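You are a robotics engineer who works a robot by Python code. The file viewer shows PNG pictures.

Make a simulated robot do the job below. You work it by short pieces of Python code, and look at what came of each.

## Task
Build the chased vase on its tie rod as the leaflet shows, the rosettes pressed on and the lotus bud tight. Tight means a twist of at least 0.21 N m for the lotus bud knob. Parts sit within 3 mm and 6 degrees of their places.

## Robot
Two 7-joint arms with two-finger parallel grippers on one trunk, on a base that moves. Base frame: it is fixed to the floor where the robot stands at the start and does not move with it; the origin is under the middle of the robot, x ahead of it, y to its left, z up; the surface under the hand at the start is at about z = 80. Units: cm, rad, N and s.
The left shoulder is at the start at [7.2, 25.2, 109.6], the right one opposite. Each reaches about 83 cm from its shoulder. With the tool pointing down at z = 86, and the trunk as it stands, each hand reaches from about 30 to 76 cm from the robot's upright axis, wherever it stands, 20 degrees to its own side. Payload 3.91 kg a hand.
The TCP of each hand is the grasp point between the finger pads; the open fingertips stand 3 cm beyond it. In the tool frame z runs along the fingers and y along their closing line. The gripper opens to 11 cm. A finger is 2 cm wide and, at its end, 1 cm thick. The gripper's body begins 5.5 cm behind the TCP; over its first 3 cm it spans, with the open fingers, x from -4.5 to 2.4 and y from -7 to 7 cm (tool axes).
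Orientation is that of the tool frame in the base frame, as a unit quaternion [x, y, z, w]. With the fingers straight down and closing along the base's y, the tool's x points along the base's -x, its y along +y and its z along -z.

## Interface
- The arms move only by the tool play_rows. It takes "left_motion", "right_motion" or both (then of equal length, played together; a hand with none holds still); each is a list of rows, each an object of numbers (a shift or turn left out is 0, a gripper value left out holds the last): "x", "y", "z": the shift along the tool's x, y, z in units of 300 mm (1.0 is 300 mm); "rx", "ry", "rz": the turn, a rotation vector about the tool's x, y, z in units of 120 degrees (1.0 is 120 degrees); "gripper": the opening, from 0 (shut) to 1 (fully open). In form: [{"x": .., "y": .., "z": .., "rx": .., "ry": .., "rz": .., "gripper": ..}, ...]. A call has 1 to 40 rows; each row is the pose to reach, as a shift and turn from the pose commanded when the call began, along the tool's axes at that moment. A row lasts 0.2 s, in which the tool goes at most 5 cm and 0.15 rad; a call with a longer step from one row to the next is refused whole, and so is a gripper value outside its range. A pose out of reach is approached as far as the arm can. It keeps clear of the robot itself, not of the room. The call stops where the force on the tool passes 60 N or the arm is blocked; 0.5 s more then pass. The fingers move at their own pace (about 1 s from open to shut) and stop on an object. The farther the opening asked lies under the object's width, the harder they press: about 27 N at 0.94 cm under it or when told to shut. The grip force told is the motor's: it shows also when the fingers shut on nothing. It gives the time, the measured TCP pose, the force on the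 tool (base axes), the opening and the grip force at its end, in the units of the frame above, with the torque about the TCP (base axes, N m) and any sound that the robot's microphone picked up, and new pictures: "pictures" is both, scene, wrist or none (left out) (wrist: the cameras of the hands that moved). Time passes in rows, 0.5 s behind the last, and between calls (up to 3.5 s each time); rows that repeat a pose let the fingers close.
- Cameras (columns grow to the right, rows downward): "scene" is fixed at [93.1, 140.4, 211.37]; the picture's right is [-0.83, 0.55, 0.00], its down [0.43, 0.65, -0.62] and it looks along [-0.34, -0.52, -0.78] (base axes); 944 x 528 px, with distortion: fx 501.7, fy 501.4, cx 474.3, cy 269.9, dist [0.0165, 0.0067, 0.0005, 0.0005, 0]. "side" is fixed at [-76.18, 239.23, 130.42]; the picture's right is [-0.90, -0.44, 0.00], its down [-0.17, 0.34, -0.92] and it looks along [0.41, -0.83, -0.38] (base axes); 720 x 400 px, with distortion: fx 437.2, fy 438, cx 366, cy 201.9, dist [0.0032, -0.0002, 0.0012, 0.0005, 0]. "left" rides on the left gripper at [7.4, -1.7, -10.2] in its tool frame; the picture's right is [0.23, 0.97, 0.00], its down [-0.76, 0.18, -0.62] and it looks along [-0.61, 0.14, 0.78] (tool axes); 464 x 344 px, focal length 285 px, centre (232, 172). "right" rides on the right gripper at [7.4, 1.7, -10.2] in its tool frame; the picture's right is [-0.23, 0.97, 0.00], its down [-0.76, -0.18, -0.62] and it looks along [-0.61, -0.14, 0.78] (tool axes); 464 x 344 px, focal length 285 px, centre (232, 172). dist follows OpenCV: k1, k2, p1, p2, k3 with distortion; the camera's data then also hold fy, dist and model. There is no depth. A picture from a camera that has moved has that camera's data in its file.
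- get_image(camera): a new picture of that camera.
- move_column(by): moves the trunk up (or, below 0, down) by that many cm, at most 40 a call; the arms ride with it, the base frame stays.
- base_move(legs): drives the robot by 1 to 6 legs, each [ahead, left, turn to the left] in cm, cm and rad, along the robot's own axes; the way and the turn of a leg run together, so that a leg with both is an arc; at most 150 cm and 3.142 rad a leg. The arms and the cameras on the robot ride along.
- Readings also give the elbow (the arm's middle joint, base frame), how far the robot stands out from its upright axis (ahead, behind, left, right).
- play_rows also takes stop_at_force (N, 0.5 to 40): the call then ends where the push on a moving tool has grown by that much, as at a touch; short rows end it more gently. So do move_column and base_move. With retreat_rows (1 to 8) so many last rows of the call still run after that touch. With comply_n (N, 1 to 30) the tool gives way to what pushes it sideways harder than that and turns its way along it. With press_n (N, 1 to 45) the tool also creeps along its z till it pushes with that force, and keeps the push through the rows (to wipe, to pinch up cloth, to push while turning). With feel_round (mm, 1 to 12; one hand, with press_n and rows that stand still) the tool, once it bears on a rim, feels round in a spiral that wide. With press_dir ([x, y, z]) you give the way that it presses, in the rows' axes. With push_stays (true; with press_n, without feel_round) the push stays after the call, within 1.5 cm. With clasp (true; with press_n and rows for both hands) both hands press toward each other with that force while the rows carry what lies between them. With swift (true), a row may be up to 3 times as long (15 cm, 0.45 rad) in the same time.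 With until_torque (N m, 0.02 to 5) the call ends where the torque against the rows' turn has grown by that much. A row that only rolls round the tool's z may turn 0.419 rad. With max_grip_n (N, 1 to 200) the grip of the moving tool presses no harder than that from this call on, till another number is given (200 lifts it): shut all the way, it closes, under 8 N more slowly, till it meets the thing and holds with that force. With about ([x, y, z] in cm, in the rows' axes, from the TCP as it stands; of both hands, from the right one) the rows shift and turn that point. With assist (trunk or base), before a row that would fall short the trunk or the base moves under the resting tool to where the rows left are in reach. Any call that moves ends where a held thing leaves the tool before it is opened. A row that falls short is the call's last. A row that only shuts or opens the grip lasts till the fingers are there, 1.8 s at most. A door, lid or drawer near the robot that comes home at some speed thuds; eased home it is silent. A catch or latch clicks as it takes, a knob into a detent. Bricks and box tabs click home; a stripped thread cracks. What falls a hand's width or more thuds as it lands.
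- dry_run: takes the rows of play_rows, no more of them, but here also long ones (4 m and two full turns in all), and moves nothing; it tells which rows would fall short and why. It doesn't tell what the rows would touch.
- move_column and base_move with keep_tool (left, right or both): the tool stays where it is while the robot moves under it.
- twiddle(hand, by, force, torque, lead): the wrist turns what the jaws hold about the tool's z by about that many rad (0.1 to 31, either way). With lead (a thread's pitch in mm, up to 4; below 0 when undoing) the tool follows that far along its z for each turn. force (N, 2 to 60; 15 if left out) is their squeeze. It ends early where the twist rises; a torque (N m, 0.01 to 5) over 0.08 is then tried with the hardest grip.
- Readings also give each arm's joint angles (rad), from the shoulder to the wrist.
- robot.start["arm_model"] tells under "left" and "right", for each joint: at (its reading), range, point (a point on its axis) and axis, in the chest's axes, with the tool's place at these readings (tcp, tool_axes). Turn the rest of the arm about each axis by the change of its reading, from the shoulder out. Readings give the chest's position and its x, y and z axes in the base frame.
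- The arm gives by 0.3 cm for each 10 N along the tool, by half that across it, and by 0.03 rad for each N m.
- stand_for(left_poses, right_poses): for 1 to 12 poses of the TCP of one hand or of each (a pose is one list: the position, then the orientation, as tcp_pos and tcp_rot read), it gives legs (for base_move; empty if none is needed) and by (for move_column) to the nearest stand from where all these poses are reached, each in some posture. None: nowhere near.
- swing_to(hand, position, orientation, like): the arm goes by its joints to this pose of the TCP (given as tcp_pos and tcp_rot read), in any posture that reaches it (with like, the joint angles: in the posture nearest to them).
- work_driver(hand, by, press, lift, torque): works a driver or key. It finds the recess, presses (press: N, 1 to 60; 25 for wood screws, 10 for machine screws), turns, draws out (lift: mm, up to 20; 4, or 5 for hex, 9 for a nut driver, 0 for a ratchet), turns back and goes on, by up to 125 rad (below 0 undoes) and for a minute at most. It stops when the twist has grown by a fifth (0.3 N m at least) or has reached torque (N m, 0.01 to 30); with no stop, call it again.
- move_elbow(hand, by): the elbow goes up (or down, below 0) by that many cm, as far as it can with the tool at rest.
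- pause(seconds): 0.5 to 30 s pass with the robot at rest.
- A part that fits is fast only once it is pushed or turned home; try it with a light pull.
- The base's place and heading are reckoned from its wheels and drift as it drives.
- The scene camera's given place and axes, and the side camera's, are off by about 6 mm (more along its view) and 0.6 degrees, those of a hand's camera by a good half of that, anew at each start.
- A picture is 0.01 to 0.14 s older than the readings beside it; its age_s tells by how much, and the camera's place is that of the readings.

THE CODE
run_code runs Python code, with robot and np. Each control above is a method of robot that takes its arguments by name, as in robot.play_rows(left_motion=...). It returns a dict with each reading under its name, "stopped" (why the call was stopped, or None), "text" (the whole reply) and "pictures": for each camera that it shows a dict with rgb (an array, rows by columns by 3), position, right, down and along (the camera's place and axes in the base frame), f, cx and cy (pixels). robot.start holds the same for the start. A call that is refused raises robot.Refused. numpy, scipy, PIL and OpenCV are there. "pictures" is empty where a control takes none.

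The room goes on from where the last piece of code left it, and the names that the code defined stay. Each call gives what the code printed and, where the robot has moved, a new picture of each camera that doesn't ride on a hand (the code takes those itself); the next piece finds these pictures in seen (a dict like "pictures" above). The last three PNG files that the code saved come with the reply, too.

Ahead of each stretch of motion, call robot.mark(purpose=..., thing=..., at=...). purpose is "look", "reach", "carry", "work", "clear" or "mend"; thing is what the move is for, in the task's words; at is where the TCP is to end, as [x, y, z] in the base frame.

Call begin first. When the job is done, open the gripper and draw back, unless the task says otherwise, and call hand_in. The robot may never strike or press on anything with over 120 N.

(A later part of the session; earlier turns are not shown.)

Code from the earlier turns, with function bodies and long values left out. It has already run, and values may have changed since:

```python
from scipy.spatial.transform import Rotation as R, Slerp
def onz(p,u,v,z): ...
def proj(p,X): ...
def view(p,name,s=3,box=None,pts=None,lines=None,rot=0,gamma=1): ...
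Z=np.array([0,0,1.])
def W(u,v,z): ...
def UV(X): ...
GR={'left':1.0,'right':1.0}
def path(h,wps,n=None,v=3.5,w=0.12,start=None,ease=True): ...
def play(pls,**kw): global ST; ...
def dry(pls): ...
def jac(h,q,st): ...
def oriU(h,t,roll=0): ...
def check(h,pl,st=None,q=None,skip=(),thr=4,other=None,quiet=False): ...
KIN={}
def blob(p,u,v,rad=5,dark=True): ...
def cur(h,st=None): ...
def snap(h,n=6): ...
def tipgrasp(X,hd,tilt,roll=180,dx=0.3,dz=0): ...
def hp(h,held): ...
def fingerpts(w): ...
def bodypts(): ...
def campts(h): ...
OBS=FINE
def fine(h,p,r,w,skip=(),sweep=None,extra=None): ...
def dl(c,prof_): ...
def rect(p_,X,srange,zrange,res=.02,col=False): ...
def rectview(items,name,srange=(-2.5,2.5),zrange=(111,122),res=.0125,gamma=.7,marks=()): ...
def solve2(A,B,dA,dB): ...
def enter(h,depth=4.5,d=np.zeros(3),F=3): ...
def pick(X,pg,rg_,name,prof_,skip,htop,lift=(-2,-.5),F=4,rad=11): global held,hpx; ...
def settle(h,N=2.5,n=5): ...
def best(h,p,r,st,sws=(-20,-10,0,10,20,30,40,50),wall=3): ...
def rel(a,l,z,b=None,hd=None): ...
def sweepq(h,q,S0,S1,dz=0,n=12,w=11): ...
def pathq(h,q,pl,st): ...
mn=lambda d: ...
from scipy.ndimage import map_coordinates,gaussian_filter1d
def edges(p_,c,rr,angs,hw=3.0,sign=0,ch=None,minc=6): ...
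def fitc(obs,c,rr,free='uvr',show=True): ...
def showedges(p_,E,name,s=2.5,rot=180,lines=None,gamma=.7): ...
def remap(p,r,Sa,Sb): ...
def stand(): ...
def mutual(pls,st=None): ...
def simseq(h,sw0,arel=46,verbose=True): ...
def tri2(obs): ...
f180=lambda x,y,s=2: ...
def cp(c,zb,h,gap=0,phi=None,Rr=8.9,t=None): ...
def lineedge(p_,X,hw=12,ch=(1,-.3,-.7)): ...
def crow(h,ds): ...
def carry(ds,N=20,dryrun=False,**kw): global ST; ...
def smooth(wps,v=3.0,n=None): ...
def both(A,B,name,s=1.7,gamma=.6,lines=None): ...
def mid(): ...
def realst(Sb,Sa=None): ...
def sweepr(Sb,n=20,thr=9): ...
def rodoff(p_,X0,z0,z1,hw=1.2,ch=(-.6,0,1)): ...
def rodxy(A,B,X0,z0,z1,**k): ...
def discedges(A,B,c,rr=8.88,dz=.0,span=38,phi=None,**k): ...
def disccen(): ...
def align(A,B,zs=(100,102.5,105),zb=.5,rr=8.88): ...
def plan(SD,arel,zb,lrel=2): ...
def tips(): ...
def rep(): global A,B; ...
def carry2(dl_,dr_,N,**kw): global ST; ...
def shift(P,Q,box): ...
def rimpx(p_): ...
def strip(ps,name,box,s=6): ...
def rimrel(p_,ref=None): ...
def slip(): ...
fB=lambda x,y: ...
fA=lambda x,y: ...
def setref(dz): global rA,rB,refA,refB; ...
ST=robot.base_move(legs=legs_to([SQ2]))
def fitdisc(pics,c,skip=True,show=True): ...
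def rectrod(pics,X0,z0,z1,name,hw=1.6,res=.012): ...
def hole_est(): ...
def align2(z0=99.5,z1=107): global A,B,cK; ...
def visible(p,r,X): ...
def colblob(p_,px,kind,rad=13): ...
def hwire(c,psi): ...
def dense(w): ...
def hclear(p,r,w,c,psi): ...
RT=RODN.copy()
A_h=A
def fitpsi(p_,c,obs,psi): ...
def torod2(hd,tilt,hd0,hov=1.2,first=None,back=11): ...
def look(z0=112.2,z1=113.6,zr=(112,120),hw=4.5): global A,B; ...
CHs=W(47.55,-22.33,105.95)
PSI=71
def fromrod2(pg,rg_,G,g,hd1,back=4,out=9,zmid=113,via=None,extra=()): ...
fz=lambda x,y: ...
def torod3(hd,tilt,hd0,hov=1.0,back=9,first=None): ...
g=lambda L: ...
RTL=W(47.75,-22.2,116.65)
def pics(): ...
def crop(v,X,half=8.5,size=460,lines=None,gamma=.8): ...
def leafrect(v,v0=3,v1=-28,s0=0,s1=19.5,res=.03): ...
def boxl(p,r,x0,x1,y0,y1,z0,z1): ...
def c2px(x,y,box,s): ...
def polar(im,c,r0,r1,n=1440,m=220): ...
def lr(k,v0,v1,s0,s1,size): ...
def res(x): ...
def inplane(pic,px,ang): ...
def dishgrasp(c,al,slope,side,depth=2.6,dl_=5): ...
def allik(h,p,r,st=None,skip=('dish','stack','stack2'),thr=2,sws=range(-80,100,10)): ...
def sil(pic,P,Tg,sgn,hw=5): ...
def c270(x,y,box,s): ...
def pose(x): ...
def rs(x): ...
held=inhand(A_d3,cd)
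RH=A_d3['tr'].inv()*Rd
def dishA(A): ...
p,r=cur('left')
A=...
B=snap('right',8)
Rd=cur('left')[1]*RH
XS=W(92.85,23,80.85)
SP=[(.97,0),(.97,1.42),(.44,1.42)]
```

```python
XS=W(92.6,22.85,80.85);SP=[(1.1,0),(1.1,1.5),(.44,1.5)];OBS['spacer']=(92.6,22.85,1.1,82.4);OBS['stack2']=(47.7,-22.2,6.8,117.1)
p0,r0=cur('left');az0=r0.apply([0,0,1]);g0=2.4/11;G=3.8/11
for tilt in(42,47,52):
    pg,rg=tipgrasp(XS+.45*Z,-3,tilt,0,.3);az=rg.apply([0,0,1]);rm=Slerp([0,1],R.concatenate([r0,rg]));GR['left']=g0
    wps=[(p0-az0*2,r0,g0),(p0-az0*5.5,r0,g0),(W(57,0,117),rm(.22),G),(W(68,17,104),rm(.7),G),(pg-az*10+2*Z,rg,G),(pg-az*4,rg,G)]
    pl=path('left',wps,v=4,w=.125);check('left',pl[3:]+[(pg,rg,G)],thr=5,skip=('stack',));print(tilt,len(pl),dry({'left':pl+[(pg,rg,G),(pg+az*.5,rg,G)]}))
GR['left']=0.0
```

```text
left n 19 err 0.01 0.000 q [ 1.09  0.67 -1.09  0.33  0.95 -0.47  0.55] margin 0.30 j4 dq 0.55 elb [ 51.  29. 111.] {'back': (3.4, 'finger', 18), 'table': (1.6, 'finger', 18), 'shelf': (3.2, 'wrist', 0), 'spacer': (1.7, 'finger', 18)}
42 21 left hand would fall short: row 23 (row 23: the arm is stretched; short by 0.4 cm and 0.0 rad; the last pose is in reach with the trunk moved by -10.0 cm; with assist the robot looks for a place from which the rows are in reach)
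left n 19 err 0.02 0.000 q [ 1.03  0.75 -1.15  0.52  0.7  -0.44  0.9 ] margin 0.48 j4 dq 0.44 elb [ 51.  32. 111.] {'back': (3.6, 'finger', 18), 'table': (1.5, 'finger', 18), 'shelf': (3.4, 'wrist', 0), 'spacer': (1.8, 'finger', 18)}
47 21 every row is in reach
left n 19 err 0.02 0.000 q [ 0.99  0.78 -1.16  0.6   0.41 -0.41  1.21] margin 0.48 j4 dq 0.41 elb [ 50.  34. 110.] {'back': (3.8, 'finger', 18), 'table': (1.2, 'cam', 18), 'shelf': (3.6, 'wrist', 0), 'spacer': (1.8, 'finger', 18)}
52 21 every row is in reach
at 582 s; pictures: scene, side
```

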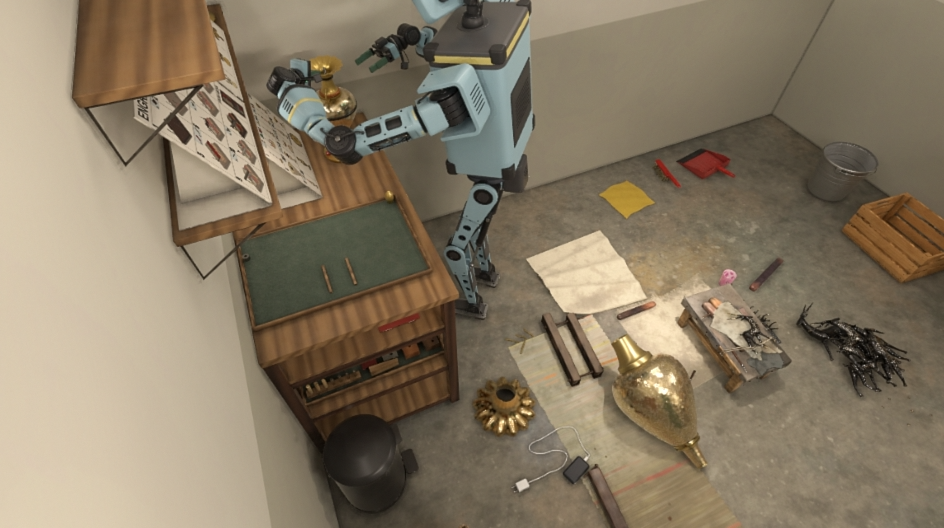

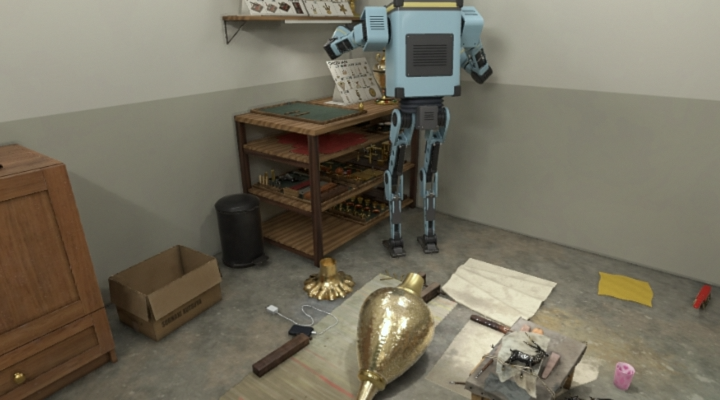

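```python
tilt=50
pg,rg=tipgrasp(XS+.45*Z,-3,tilt,0,.3);az=rg.apply([0,0,1]);rm=Slerp([0,1],R.concatenate([r0,rg]));GR['left']=g0
wps=[(p0-az0*1.8,r0,g0),(p0-az0*3.8+W(0,.2,0),r0,g0),(W(56,-8,118.5),rm(.06),g0),(W(58,4,115),rm(.3),G),(W(69,18,103),rm(.75),G),(pg-az*10+1.5*Z,rg,G),(pg-az*4.5,rg,G)]
pl=[(p0,r0,.06),(p0,r0,.14),(p0,r0,g0)]+path('left',wps,v=4,w=.125);check('left',pl[3:],thr=6,skip=('stack',));t=dry({'left':pl+[(pg,rg,G)]});print(len(pl),t)
print([hclear(p,r,11*g_,CHs,PSI) for p,r,g_ in pl[2:12]])
if t.startswith('every'):
    robot.mark(purpose='clear',thing='lobed dish',at=pl[7][0].tolist())
    play({'left':pl[:8]});A_dd=snap('left',8)
    robot.mark(purpose='reach',thing='small grey spacer',at=pg.tolist())
    play({'left':pl[8:]})
    A=snap('left',12);A_s=A;B=snap('right',12);B_d=B
    view(A,'a.png',4,box=(90,30,370,230),rot=180,gamma=.8,lines=dl(XS,SP));rectview([A_dd,B],'b.png',srange=(-9,9),zrange=(105,121),res=9/360)
```

```text
left n 21 err 0.02 0.000 q [ 0.91  0.97 -1.11  1.03  0.39 -0.64  1.3 ] margin 0.47 j4 dq 0.19 elb [ 50.  40. 112.] {'table': (4.3, 'finger', 20), 'shelf': (2.7, 'wrist', 2), 'spacer': (5.7, 'finger', 20), 'stack2': (1.3, 'finger', 0)}
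24 every row is in reach
[3.09, 3.88, 5.9, 7.8, 10.5, 12.92, 15.19, 17.51, 19.96, 22.61]
t 585.3 stopped: None
left pos [ 55.45 -12.05 117.19] uv [ 56.7   -2.34 117.19] F [0.4, 0.7, -0.2] M [0.02, -0.03, 0.0] w 3.01 g 0.1 elbow uv [ 52.49  38.17 118.09] q [1.215, 0.981, -0.824, 1.672, 1.997, -1.21, 0.644]
  > left joints allow a turn about the tool's z of: [3.665, -2.443]
t 589.0 stopped: None
left pos [89.9   7.92 86.9 ] uv [87.2  23.26 86.9 ] F [0.2, 0.6, -0.8] M [-0.01, 0.01, 0.03] w 3.81 g 0.0 elbow uv [ 49.5   40.26 111.75] q [0.894, 0.962, -1.089, 1.009, 0.396, -0.641, 1.271]
  > left joints allow a turn about the tool's z of: [5.061, -5.061]
at 589 s; pictures: scene, side, a.png, b.png
```

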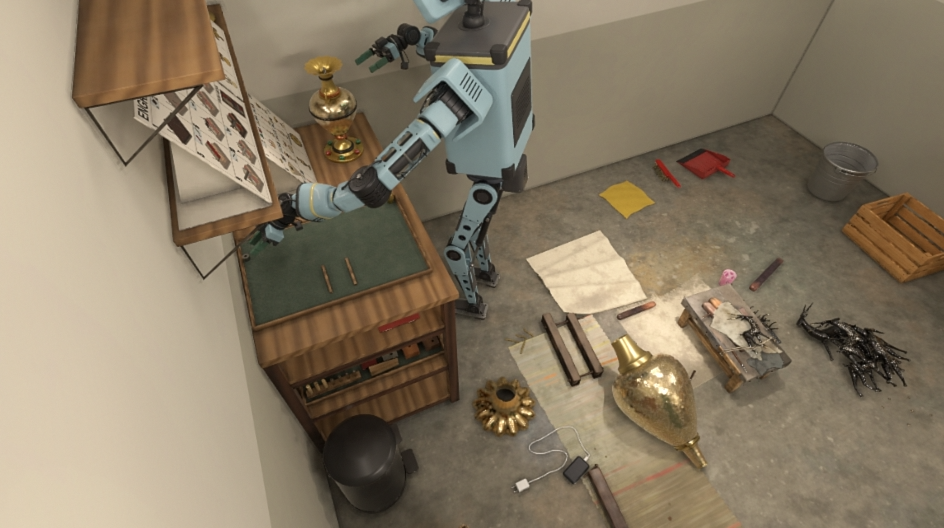

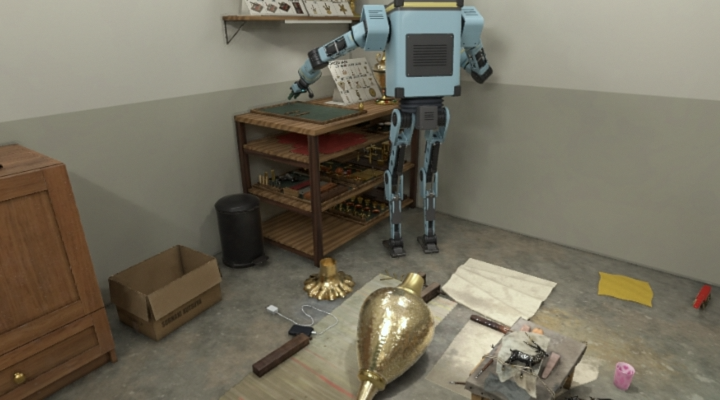

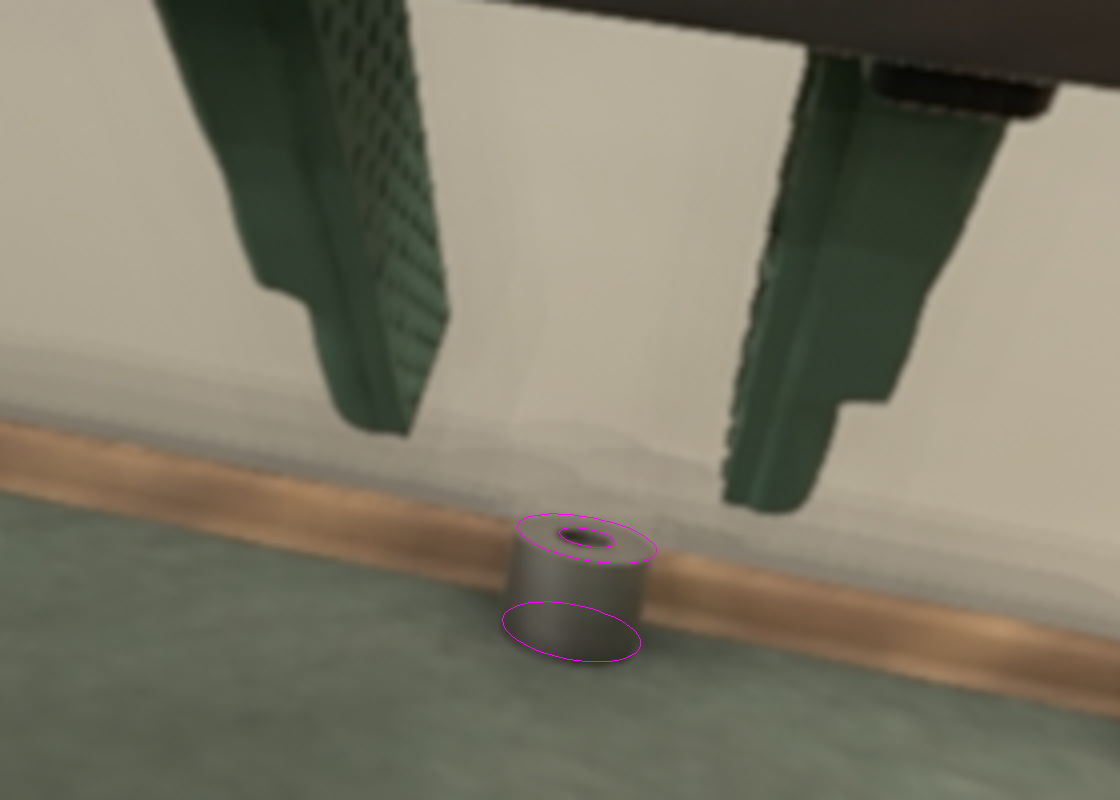

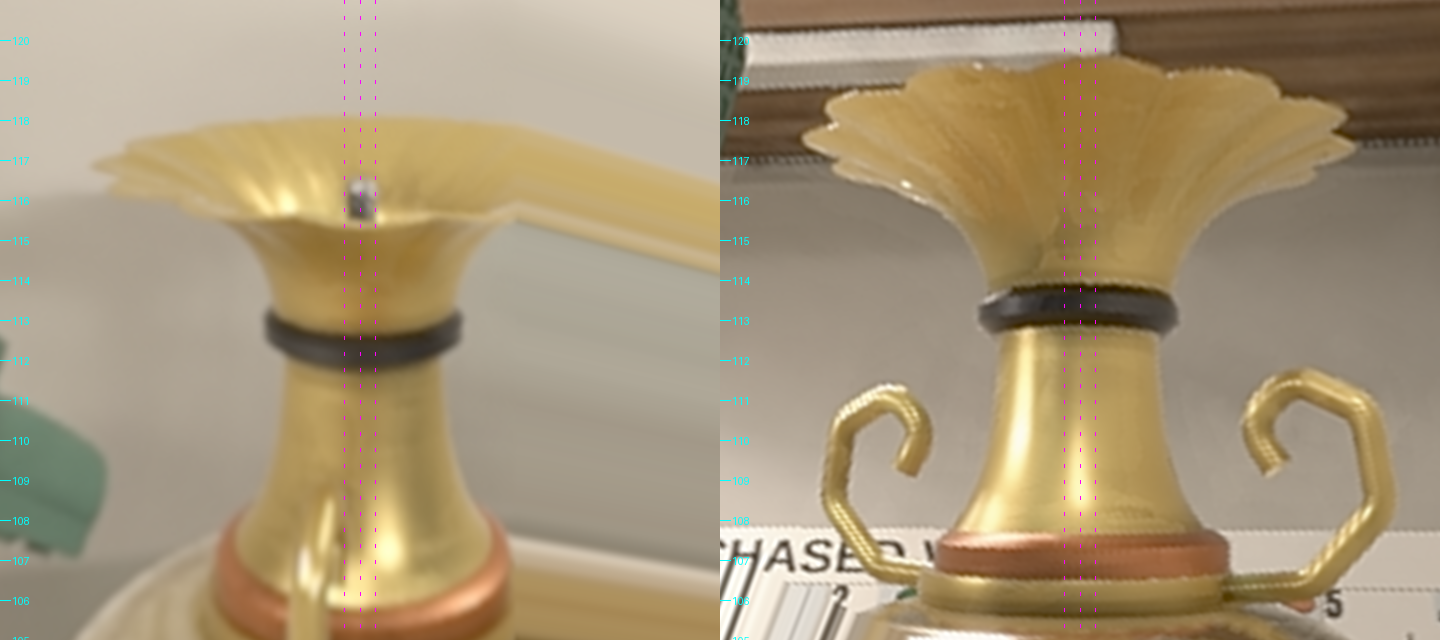

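```python
hs=blob(A_s,*c2px(587,537,(90,30,370,230),4),rad=8);print(UV(onz(A_s,*hs,82.35)))
pg,rg_=tipgrasp(XS+.45*Z,-3,50,0,.3)
ok=pick(XS,pg,rg_,'small grey spacer',SP,('spacer',),1.5,lift=(-5,-.5),rad=9)
A=snap('left',8);A_s2=A
```

```text
[92.53 22.94 82.35]
[('trayrim', (0.67, 6)), ('back', (1.34, 6)), ('slat2', (12.97, 0)), ('slat1', (16.25, 0))]
t 591.3 stopped: None
left pos [93.24  7.07 83.93] uv [90.64 23.   83.93] F [0.1, 0.6, -0.1] M [0.02, 0.02, 0.0] w 3.81 g 0.1 elbow uv [ 50.14  33.54 110.28] q [1.004, 0.768, -1.155, 0.571, 0.525, -0.419, 1.089]
  > left joints allow a turn about the tool's z of: [4.887, -4.538]
lowz 81.38286931712206 err [ 0.06 -0.06  0.05]
t 591.9 stopped: None
left pos [93.3   7.12 83.94] uv [90.69 23.05 83.94] F [-0.2, -0.6, -0.4] M [-0.01, 0.01, -0.02] w 2.09 g 27.7 elbow uv [ 50.16  33.02 110.36] q [1.004, 0.764, -1.155, 0.564, 0.527, -0.415, 1.087]
  > left joints allow a turn about the tool's z of: [4.887, -4.538]
[ 1.13 -0.08  3.44] 81.30097260400906
(np.float64(223.34827846829188), np.float64(132.32907833880532))
t 593.8 stopped: None
left pos [88.19  7.37 89.92] uv [85.61 22.42 89.92] F [-0.1, -0.4, -0.1] M [-0.05, 0.03, -0.03] w 2.09 g 26.5 elbow uv [ 50.12  42.24 113.39] q [0.899, 1.049, -1.087, 1.203, 0.389, -0.749, 1.321]
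  > left joints allow a turn about the tool's z of: [5.061, -5.236]
(np.float64(224.95931314723993), np.float64(134.40725904145535))
at 594 s; pictures: scene, side, b.png, a.png
```

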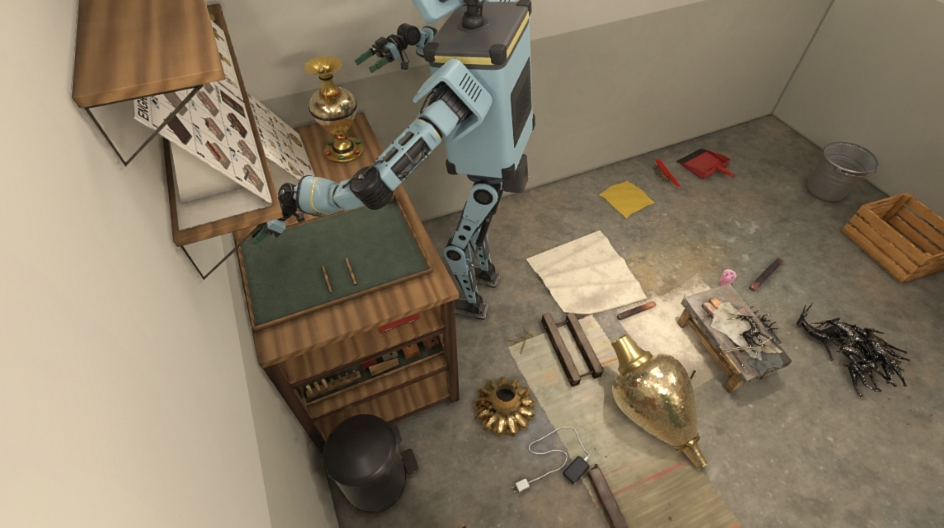

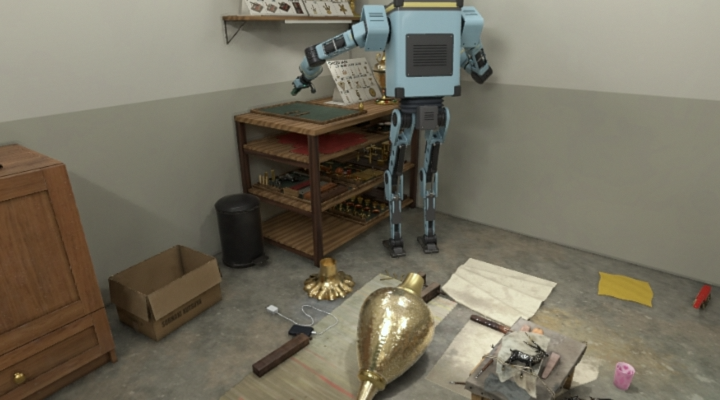

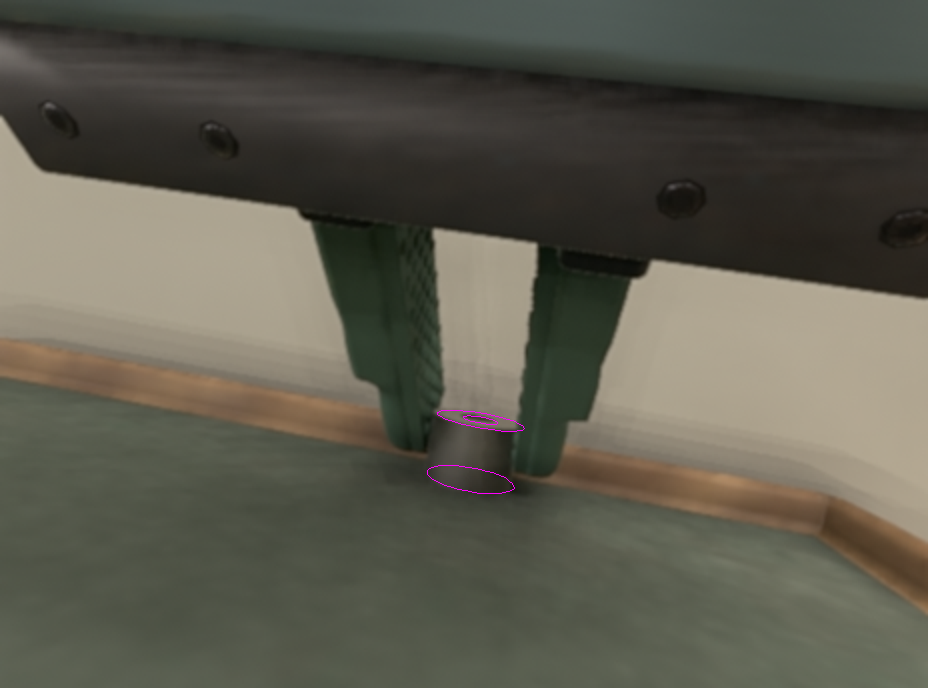

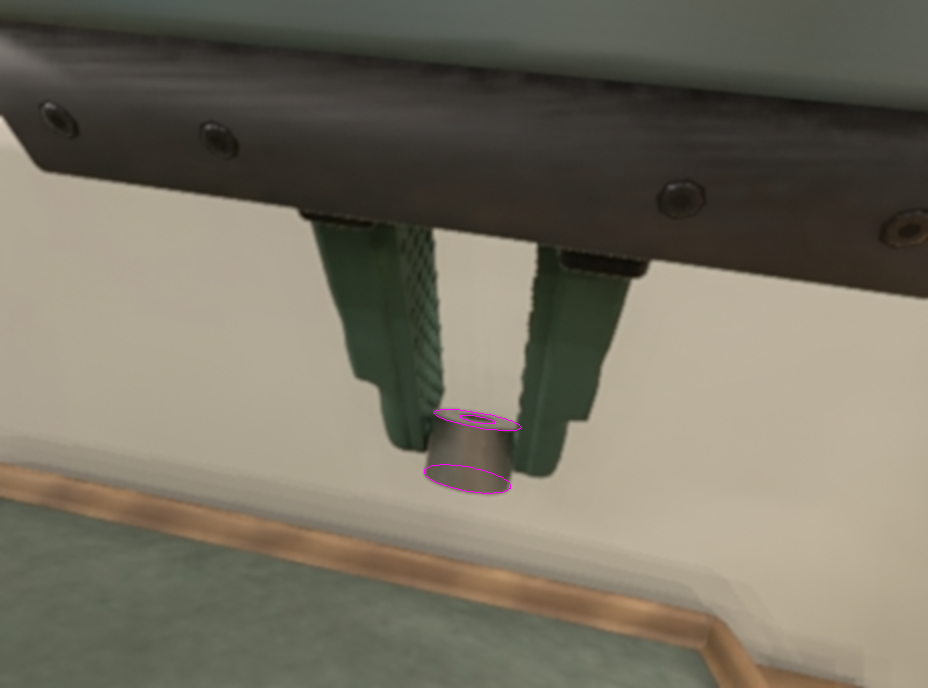

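```python
OBS.pop('spacer',None)
WR=np.array([0,2.1,2.12,2.3,2.65,3.2,3.85,4.4,5.0,5.6,6.75]);WZ=np.array([.3,.3,.35,1.0,1.7,2.3,2.8,3.08,3.35,3.55,3.62])+113.4
wp=np.c_[np.interp(np.linspace(0,10,200),np.arange(11),WR),np.interp(np.linspace(0,10,200),np.arange(11),WZ)]
def dclear(p,r,w):
    X=p+r.apply(np.vstack([fingerpts(w),bodypts(),campts('left')]));q=np.c_[np.linalg.norm((X-RT)[:,:2],axis=1),X[:,2]]
    D=np.linalg.norm(q[:,None]-wp[None],axis=2).min(1);sg=np.where((q[:,0]<6.75)&(q[:,1]<np.interp(q[:,0],WR,WZ)),-1,1);return round(float((D*sg).min()),2)
ra=oriU(-115,50,0)
for zb in(113.7,114.0,114.3,114.6,115):print(zb,[dclear(W(47.76,-22.2,zb)-ra.apply(held),ra,w) for w in(2.1,2.7,3.0)])
pr,rr_=cur('right');print(UV(B['position']),proj(B,RT))
def camof(h,p,r):
    c=dict(B);Rrel=r*B['tr'].inv();c['position']=p+Rrel.apply(np.array(B['position'])-B['tp'])
    for k in('right','down','along'):c[k]=Rrel.apply(B[k])
    return c
for tl,dz,du in((58,10,0),(55,10,1),(52,9,1.5),(62,11,0)):
    r_=oriU(16,tl,12);p_=pr+W(du,0,dz);c=camof('right',p_,r_);print(tl,dz,UV(c['position']).round(1),proj(c,np.array([RT,RT-10*Z,RT+5*Z,p_+r_.apply([0,5.5,3]),p_+r_.apply([0,-5.5,3])])).round(0).tolist())
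    plr=path('right',[(p_,r_)],v=2);check('right',plr,thr=6);print(dry({'right':plr}))
```

```text
113.7 [0.08, -0.11, -0.24]
114.0 [0.28, 0.03, -0.11]
114.3 [0.42, 0.16, 0.02]
114.6 [0.55, 0.29, 0.18]
115 [0.77, 0.55, 0.45]
[ 18.36 -25.6  108.89] [[249.98 133.45]]
58 10 [ 17.8 -25.8 122.5] [[233.0, 92.0], [197.0, -1.0], [250.0, 137.0], [333.0, 109.0], [131.0, 151.0]]
right n 7 err 0.01 0.000 q [ 1.06  0.61 -0.5   2.11  1.26 -1.37  0.31] margin 0.34 j4 dq 0.10 elb [ -6. -36. 111.] {'wall': (2.3, 'elbow', 6)}
every row is in reach
55 10 [ 18.8 -25.8 123.2] [[237.0, 99.0], [202.0, 6.0], [254.0, 145.0], [333.0, 109.0], [131.0, 151.0]]
right n 8 err 0.01 0.000 q [ 1.12  0.57 -0.53  2.07  1.25 -1.42  0.31] margin 0.35 j4 dq 0.09 elb [ -5. -36. 112.] {'wall': (2.3, 'elbow', 7)}
every row is in reach
52 9 [ 19.3 -25.7 122.8] [[244.0, 115.0], [211.0, 24.0], [261.0, 162.0], [333.0, 109.0], [131.0, 151.0]]
right n 7 err 0.00 0.000 q [ 1.13  0.56 -0.56  2.04  1.24 -1.45  0.31] margin 0.36 j4 dq 0.12 elb [ -4. -36. 112.] {'wall': (2.4, 'elbow', 6)}
every row is in reach
62 11 [ 17.8 -25.7 122.7] [[224.0, 71.0], [184.0, -28.0], [242.0, 118.0], [333.0, 109.0], [131.0, 151.0]]
right n 8 err 0.01 0.000 q [ 1.04  0.61 -0.47  2.13  1.25 -1.31  0.3 ] margin 0.34 j4 dq 0.08 elb [ -6. -36. 111.] {'wall': (2.5, 'elbow', 7)}
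every row is in reach
at 594 s; pictures: scene, side
```

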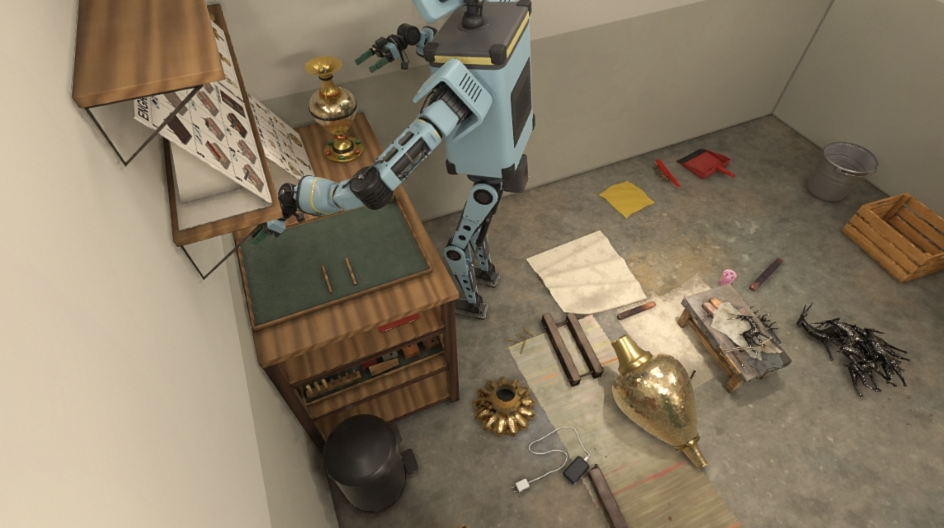

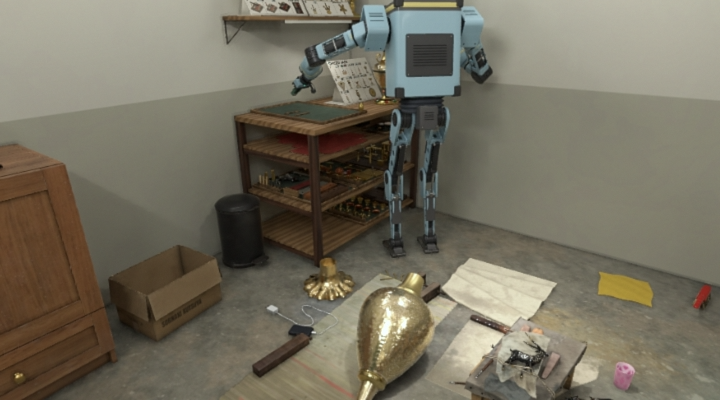

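```python
r_=oriU(9,52,12);p_=W(32,-23.6,122);c=camof('right',p_,r_);print(UV(c['position']).round(1),proj(c,np.array([RT,RT-10*Z,RT+5*Z])).round(0).tolist())
cs=[(W(72,19,97),-22),(W(56,6,112),-70),(W(49.5,-8,120),-105),(RTL+W(.1,3,2.4),-114),(RTL+.75*Z,-115)]
pl=path('left',[(x-oriU(h_,50,0).apply(held),oriU(h_,50,0)) for x,h_ in cs],v=4,w=.12);check('left',pl,thr=6)
plr=path('right',[(p_,r_)],n=10);plr=[(pr,rr_,None)]*(len(pl)-13)+plr+[plr[-1]]*3;check('right',plr,thr=6)
t=dry({'left':pl,'right':plr});print(t,len(pl),mutual({'left':pl,'right':plr}),[dclear(p,r,2.1) for p,r,_ in pl[-6:]])
if t.startswith('every'):
    play({'left':pl,'right':plr})
    A=snap('left',12);B=snap('right',12);print(UV(hp('left',held)))
    rectview([A,B],'a.png',srange=(-3,3),zrange=(114,120),res=3/360);view(B,'b.png',2,rot=180,gamma=.8)
```

```text
[ 19.3 -22.1 122.9] [[242.0, 114.0], [209.0, 22.0], [259.0, 161.0]]
left n 23 err 0.02 0.000 q [ 1.45  0.47 -0.95  1.47  1.61 -1.23 -0.41] margin 0.18 j4 dq 0.19 elb [ 52.  21. 120.] {'rod': (3.2, 'finger', 22), 'stack2': (2.4, 'finger', 22)}
right n 23 err 0.01 0.000 q [ 1.12  0.5  -0.58  2.14  1.09 -1.53  0.5 ] margin 0.32 j4 dq 0.09 elb [ -2. -35. 112.] {'wall': (3.2, 'elbow', 19)}
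every row is in reach 23 (9.1, 'finger', 'finger') [8.51, 5.64, 3.07, 2.8, 2.71, 2.52]
t 598.9 stopped: None
left pos [ 44.   -28.37 120.25] uv [ 48.22 -20.38 120.25] F [0.0, -0.1, -1.0] M [0.03, -0.01, -0.02] w 2.09 g 27.6 elbow uv [ 52.04  20.93 119.61] q [1.45, 0.471, -0.958, 1.48, 1.607, -1.22, -0.407]
right pos [ 27.52 -28.87 121.95] uv [ 32.07 -23.71 121.95] F [0.3, 0.3, 0.8] M [0.03, -0.01, -0.01] w 10.98 g 0.1 elbow uv [ -2.26 -35.62 111.57] q [1.127, 0.51, -0.578, 2.136, 1.091, -1.522, 0.499]
  > left joints allow a turn about the tool's z of: [2.443, -3.316]
  > right joints allow a turn about the tool's z of: [2.793, -3.665]
[ 47.44 -22.21 117.24]
at 599 s; pictures: scene, side, a.png, b.png
```

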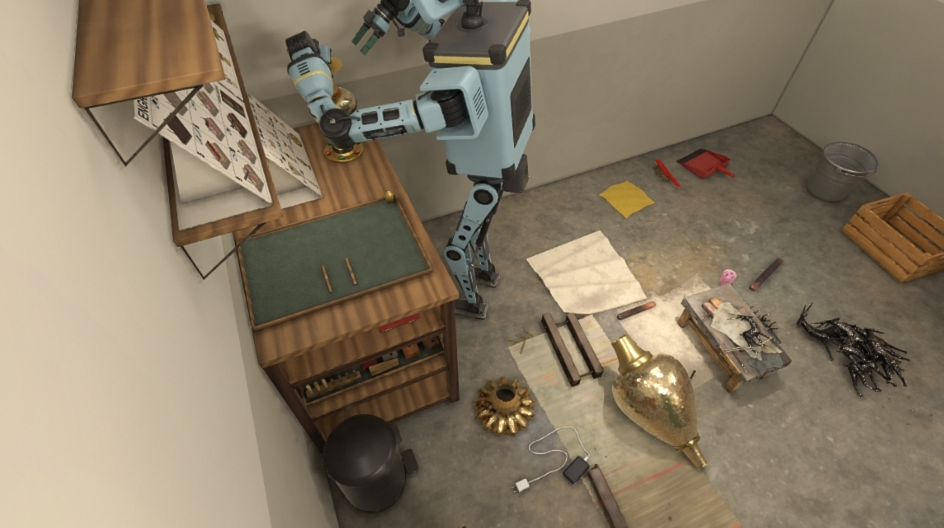

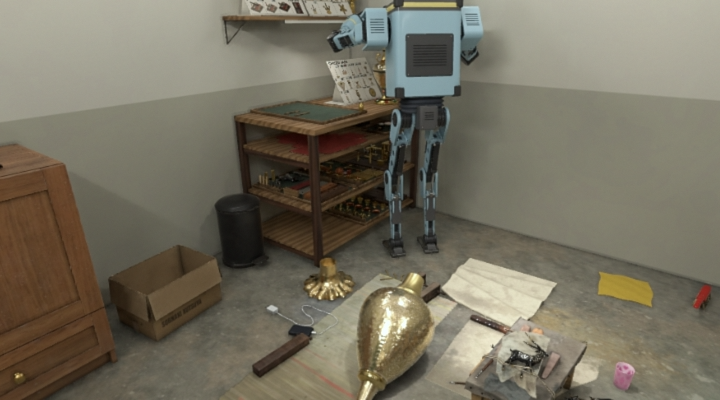

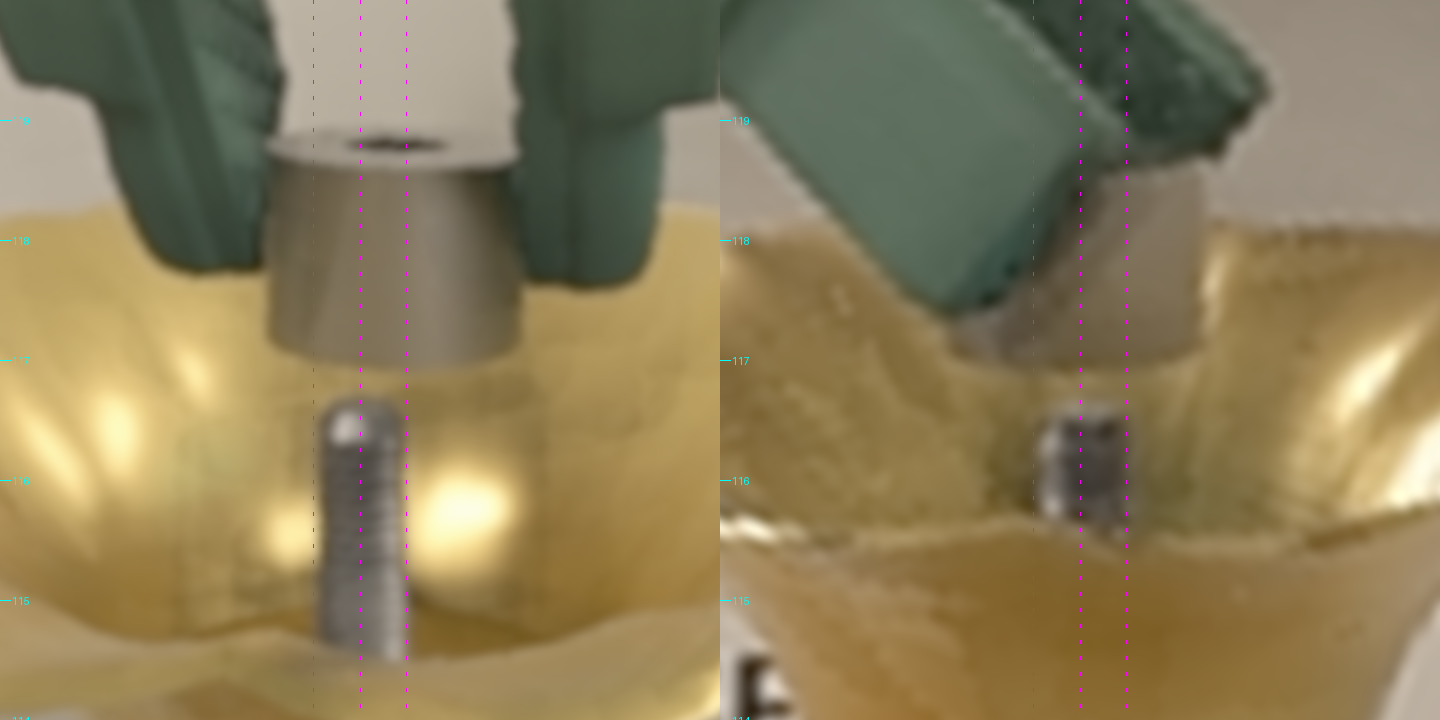

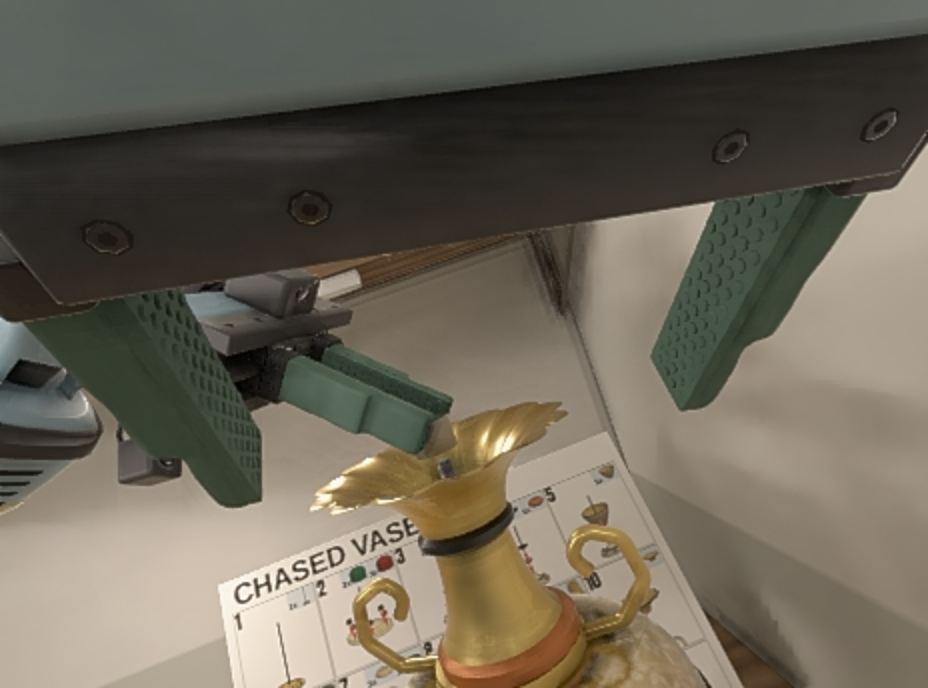

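```python
p,r=cur('left');d=solve2(A,B,-.255,.083);print(UV(d))
play({'left':path('left',[(p+d-.25*Z,r)],n=3)})
A=snap('left',12);B=snap('right',12);print(UV(hp('left',held)))
rectview([A,B],'a.png',srange=(-3,3),zrange=(114,120),res=3/360)
```

```text
[ 0.24 -0.08  0.  ]
t 599.9 stopped: None
left pos [ 44.28 -28.51 120.13] uv [ 48.52 -20.47 120.13] F [0.2, -0.9, -0.9] M [-0.02, 0.0, 0.03] w 2.09 g 26.9 elbow uv [ 52.04  20.93 119.61] q [1.447, 0.469, -0.956, 1.471, 1.609, -1.22, -0.415]
  > left joints allow a turn about the tool's z of: [2.443, -3.491]
[ 47.74 -22.24 117.02]
at 600 s; pictures: scene, side, a.png
```

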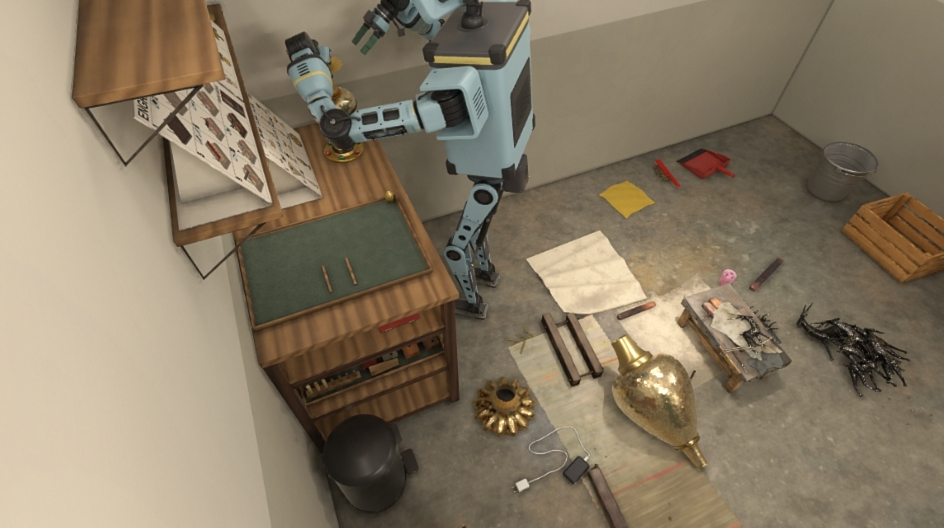

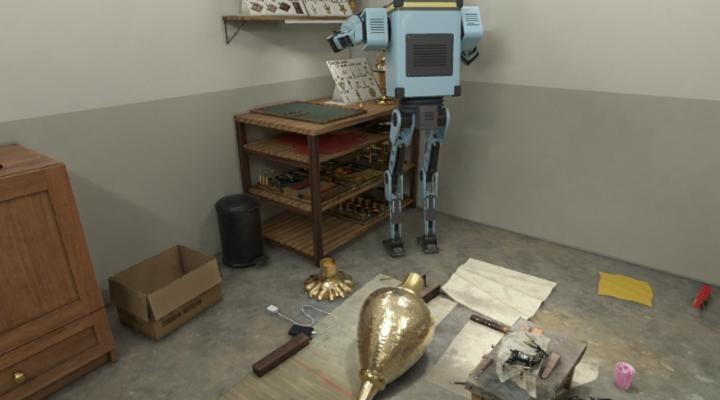

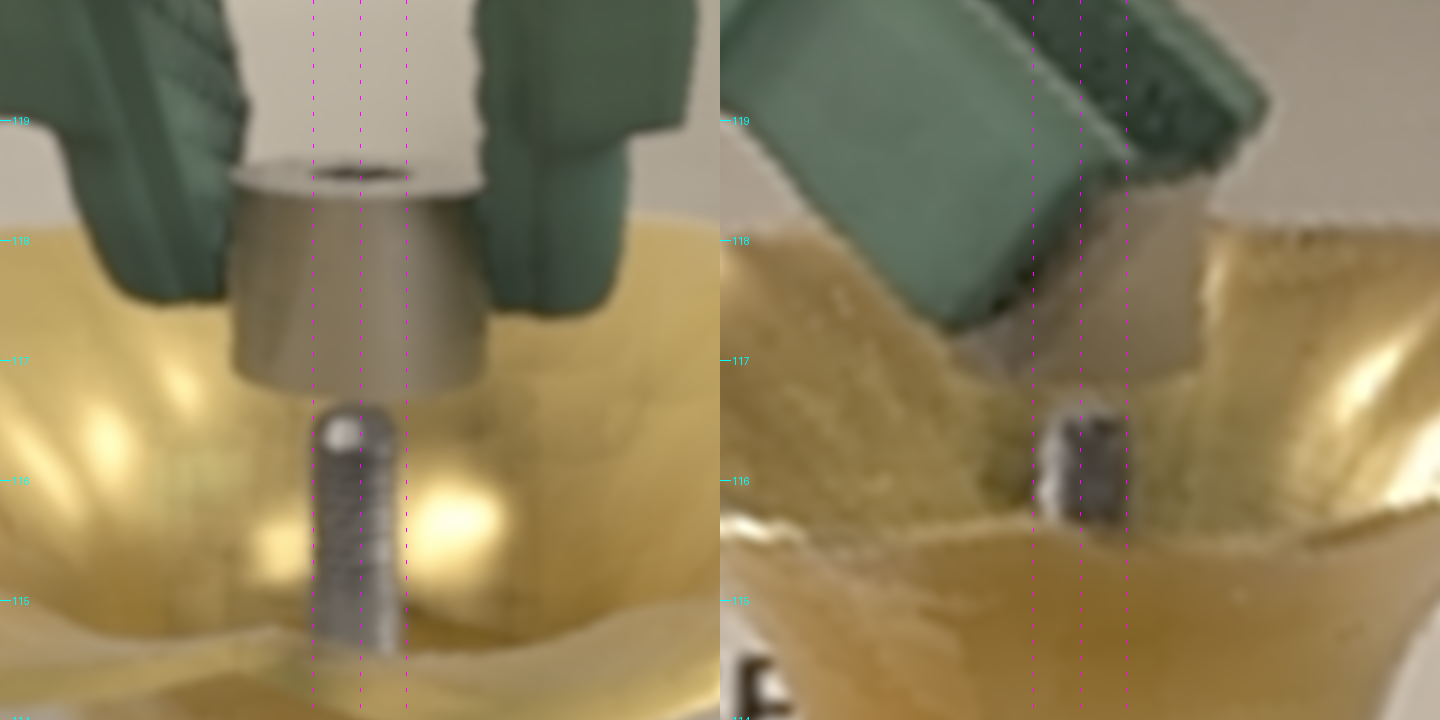

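```python
s_,z_,im_=rect(A,RT,(-.3,.25),(114.8,116.2),.005);pr_=im_.mean(2);pr_=pr_-gaussian_filter1d(pr_,25,axis=0);F_=np.abs(np.fft.rfft(pr_*np.hanning(len(pr_))[:,None],4096,axis=0)).mean(1);fq=np.fft.rfftfreq(4096,.005);m=(fq>3)&(fq<14);print('pitch',1/fq[m][F_[m].argmax()],[(round(1/x,3),round(y)) for x,y in zip(fq[m][::10],F_[m][::10])])
p,r=cur('left');d=solve2(A,B,-.03,.08)
play({'left':[(p+d-z*Z,r,None) for z in(.12,.25,.4,.6,.85,1.15,1.5,1.85,2.15,2.3)]},stop_at_force=3)
A=snap('left',8);B=snap('right',8);print(UV(hp('left',held)),[dclear(*cur('left'),w) for w in(2.1,2.6,2.8)])
rectview([A,B],'a.png',srange=(-4.5,4.5),zrange=(112,120),res=4.5/360)
```

```text
pitch 0.30117647058823527 [(np.float64(0.33), 237), (np.float64(0.284), 249), (np.float64(0.25), 181), (np.float64(0.223), 110), (np.float64(0.201), 79), (np.float64(0.183), 59), (np.float64(0.168), 45), (np.float64(0.155), 25), (np.float64(0.144), 45), (np.float64(0.135), 90), (np.float64(0.126), 103), (np.float64(0.119), 73), (np.float64(0.113), 30), (np.float64(0.107), 6), (np.float64(0.101), 4), (np.float64(0.097), 6), (np.float64(0.092), 15), (np.float64(0.088), 20), (np.float64(0.085), 17), (np.float64(0.081), 9), (np.float64(0.078), 3), (np.float64(0.075), 2), (np.float64(0.073), 2)]
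t 602.2 stopped: None
left pos [ 44.15 -28.53 117.76] uv [ 48.4  -20.51 117.76] F [0.2, 1.2, 0.2] M [0.0, -0.04, -0.03] w 2.09 g 27.2 elbow uv [ 52.05  21.01 118.36] q [1.403, 0.475, -0.965, 1.482, 1.588, -1.19, -0.433]
  > left joints allow a turn about the tool's z of: [2.443, -3.491]
[ 47.56 -22.31 114.67] [0.5, 0.29, 0.22]
at 602 s; pictures: scene, side, a.png
```

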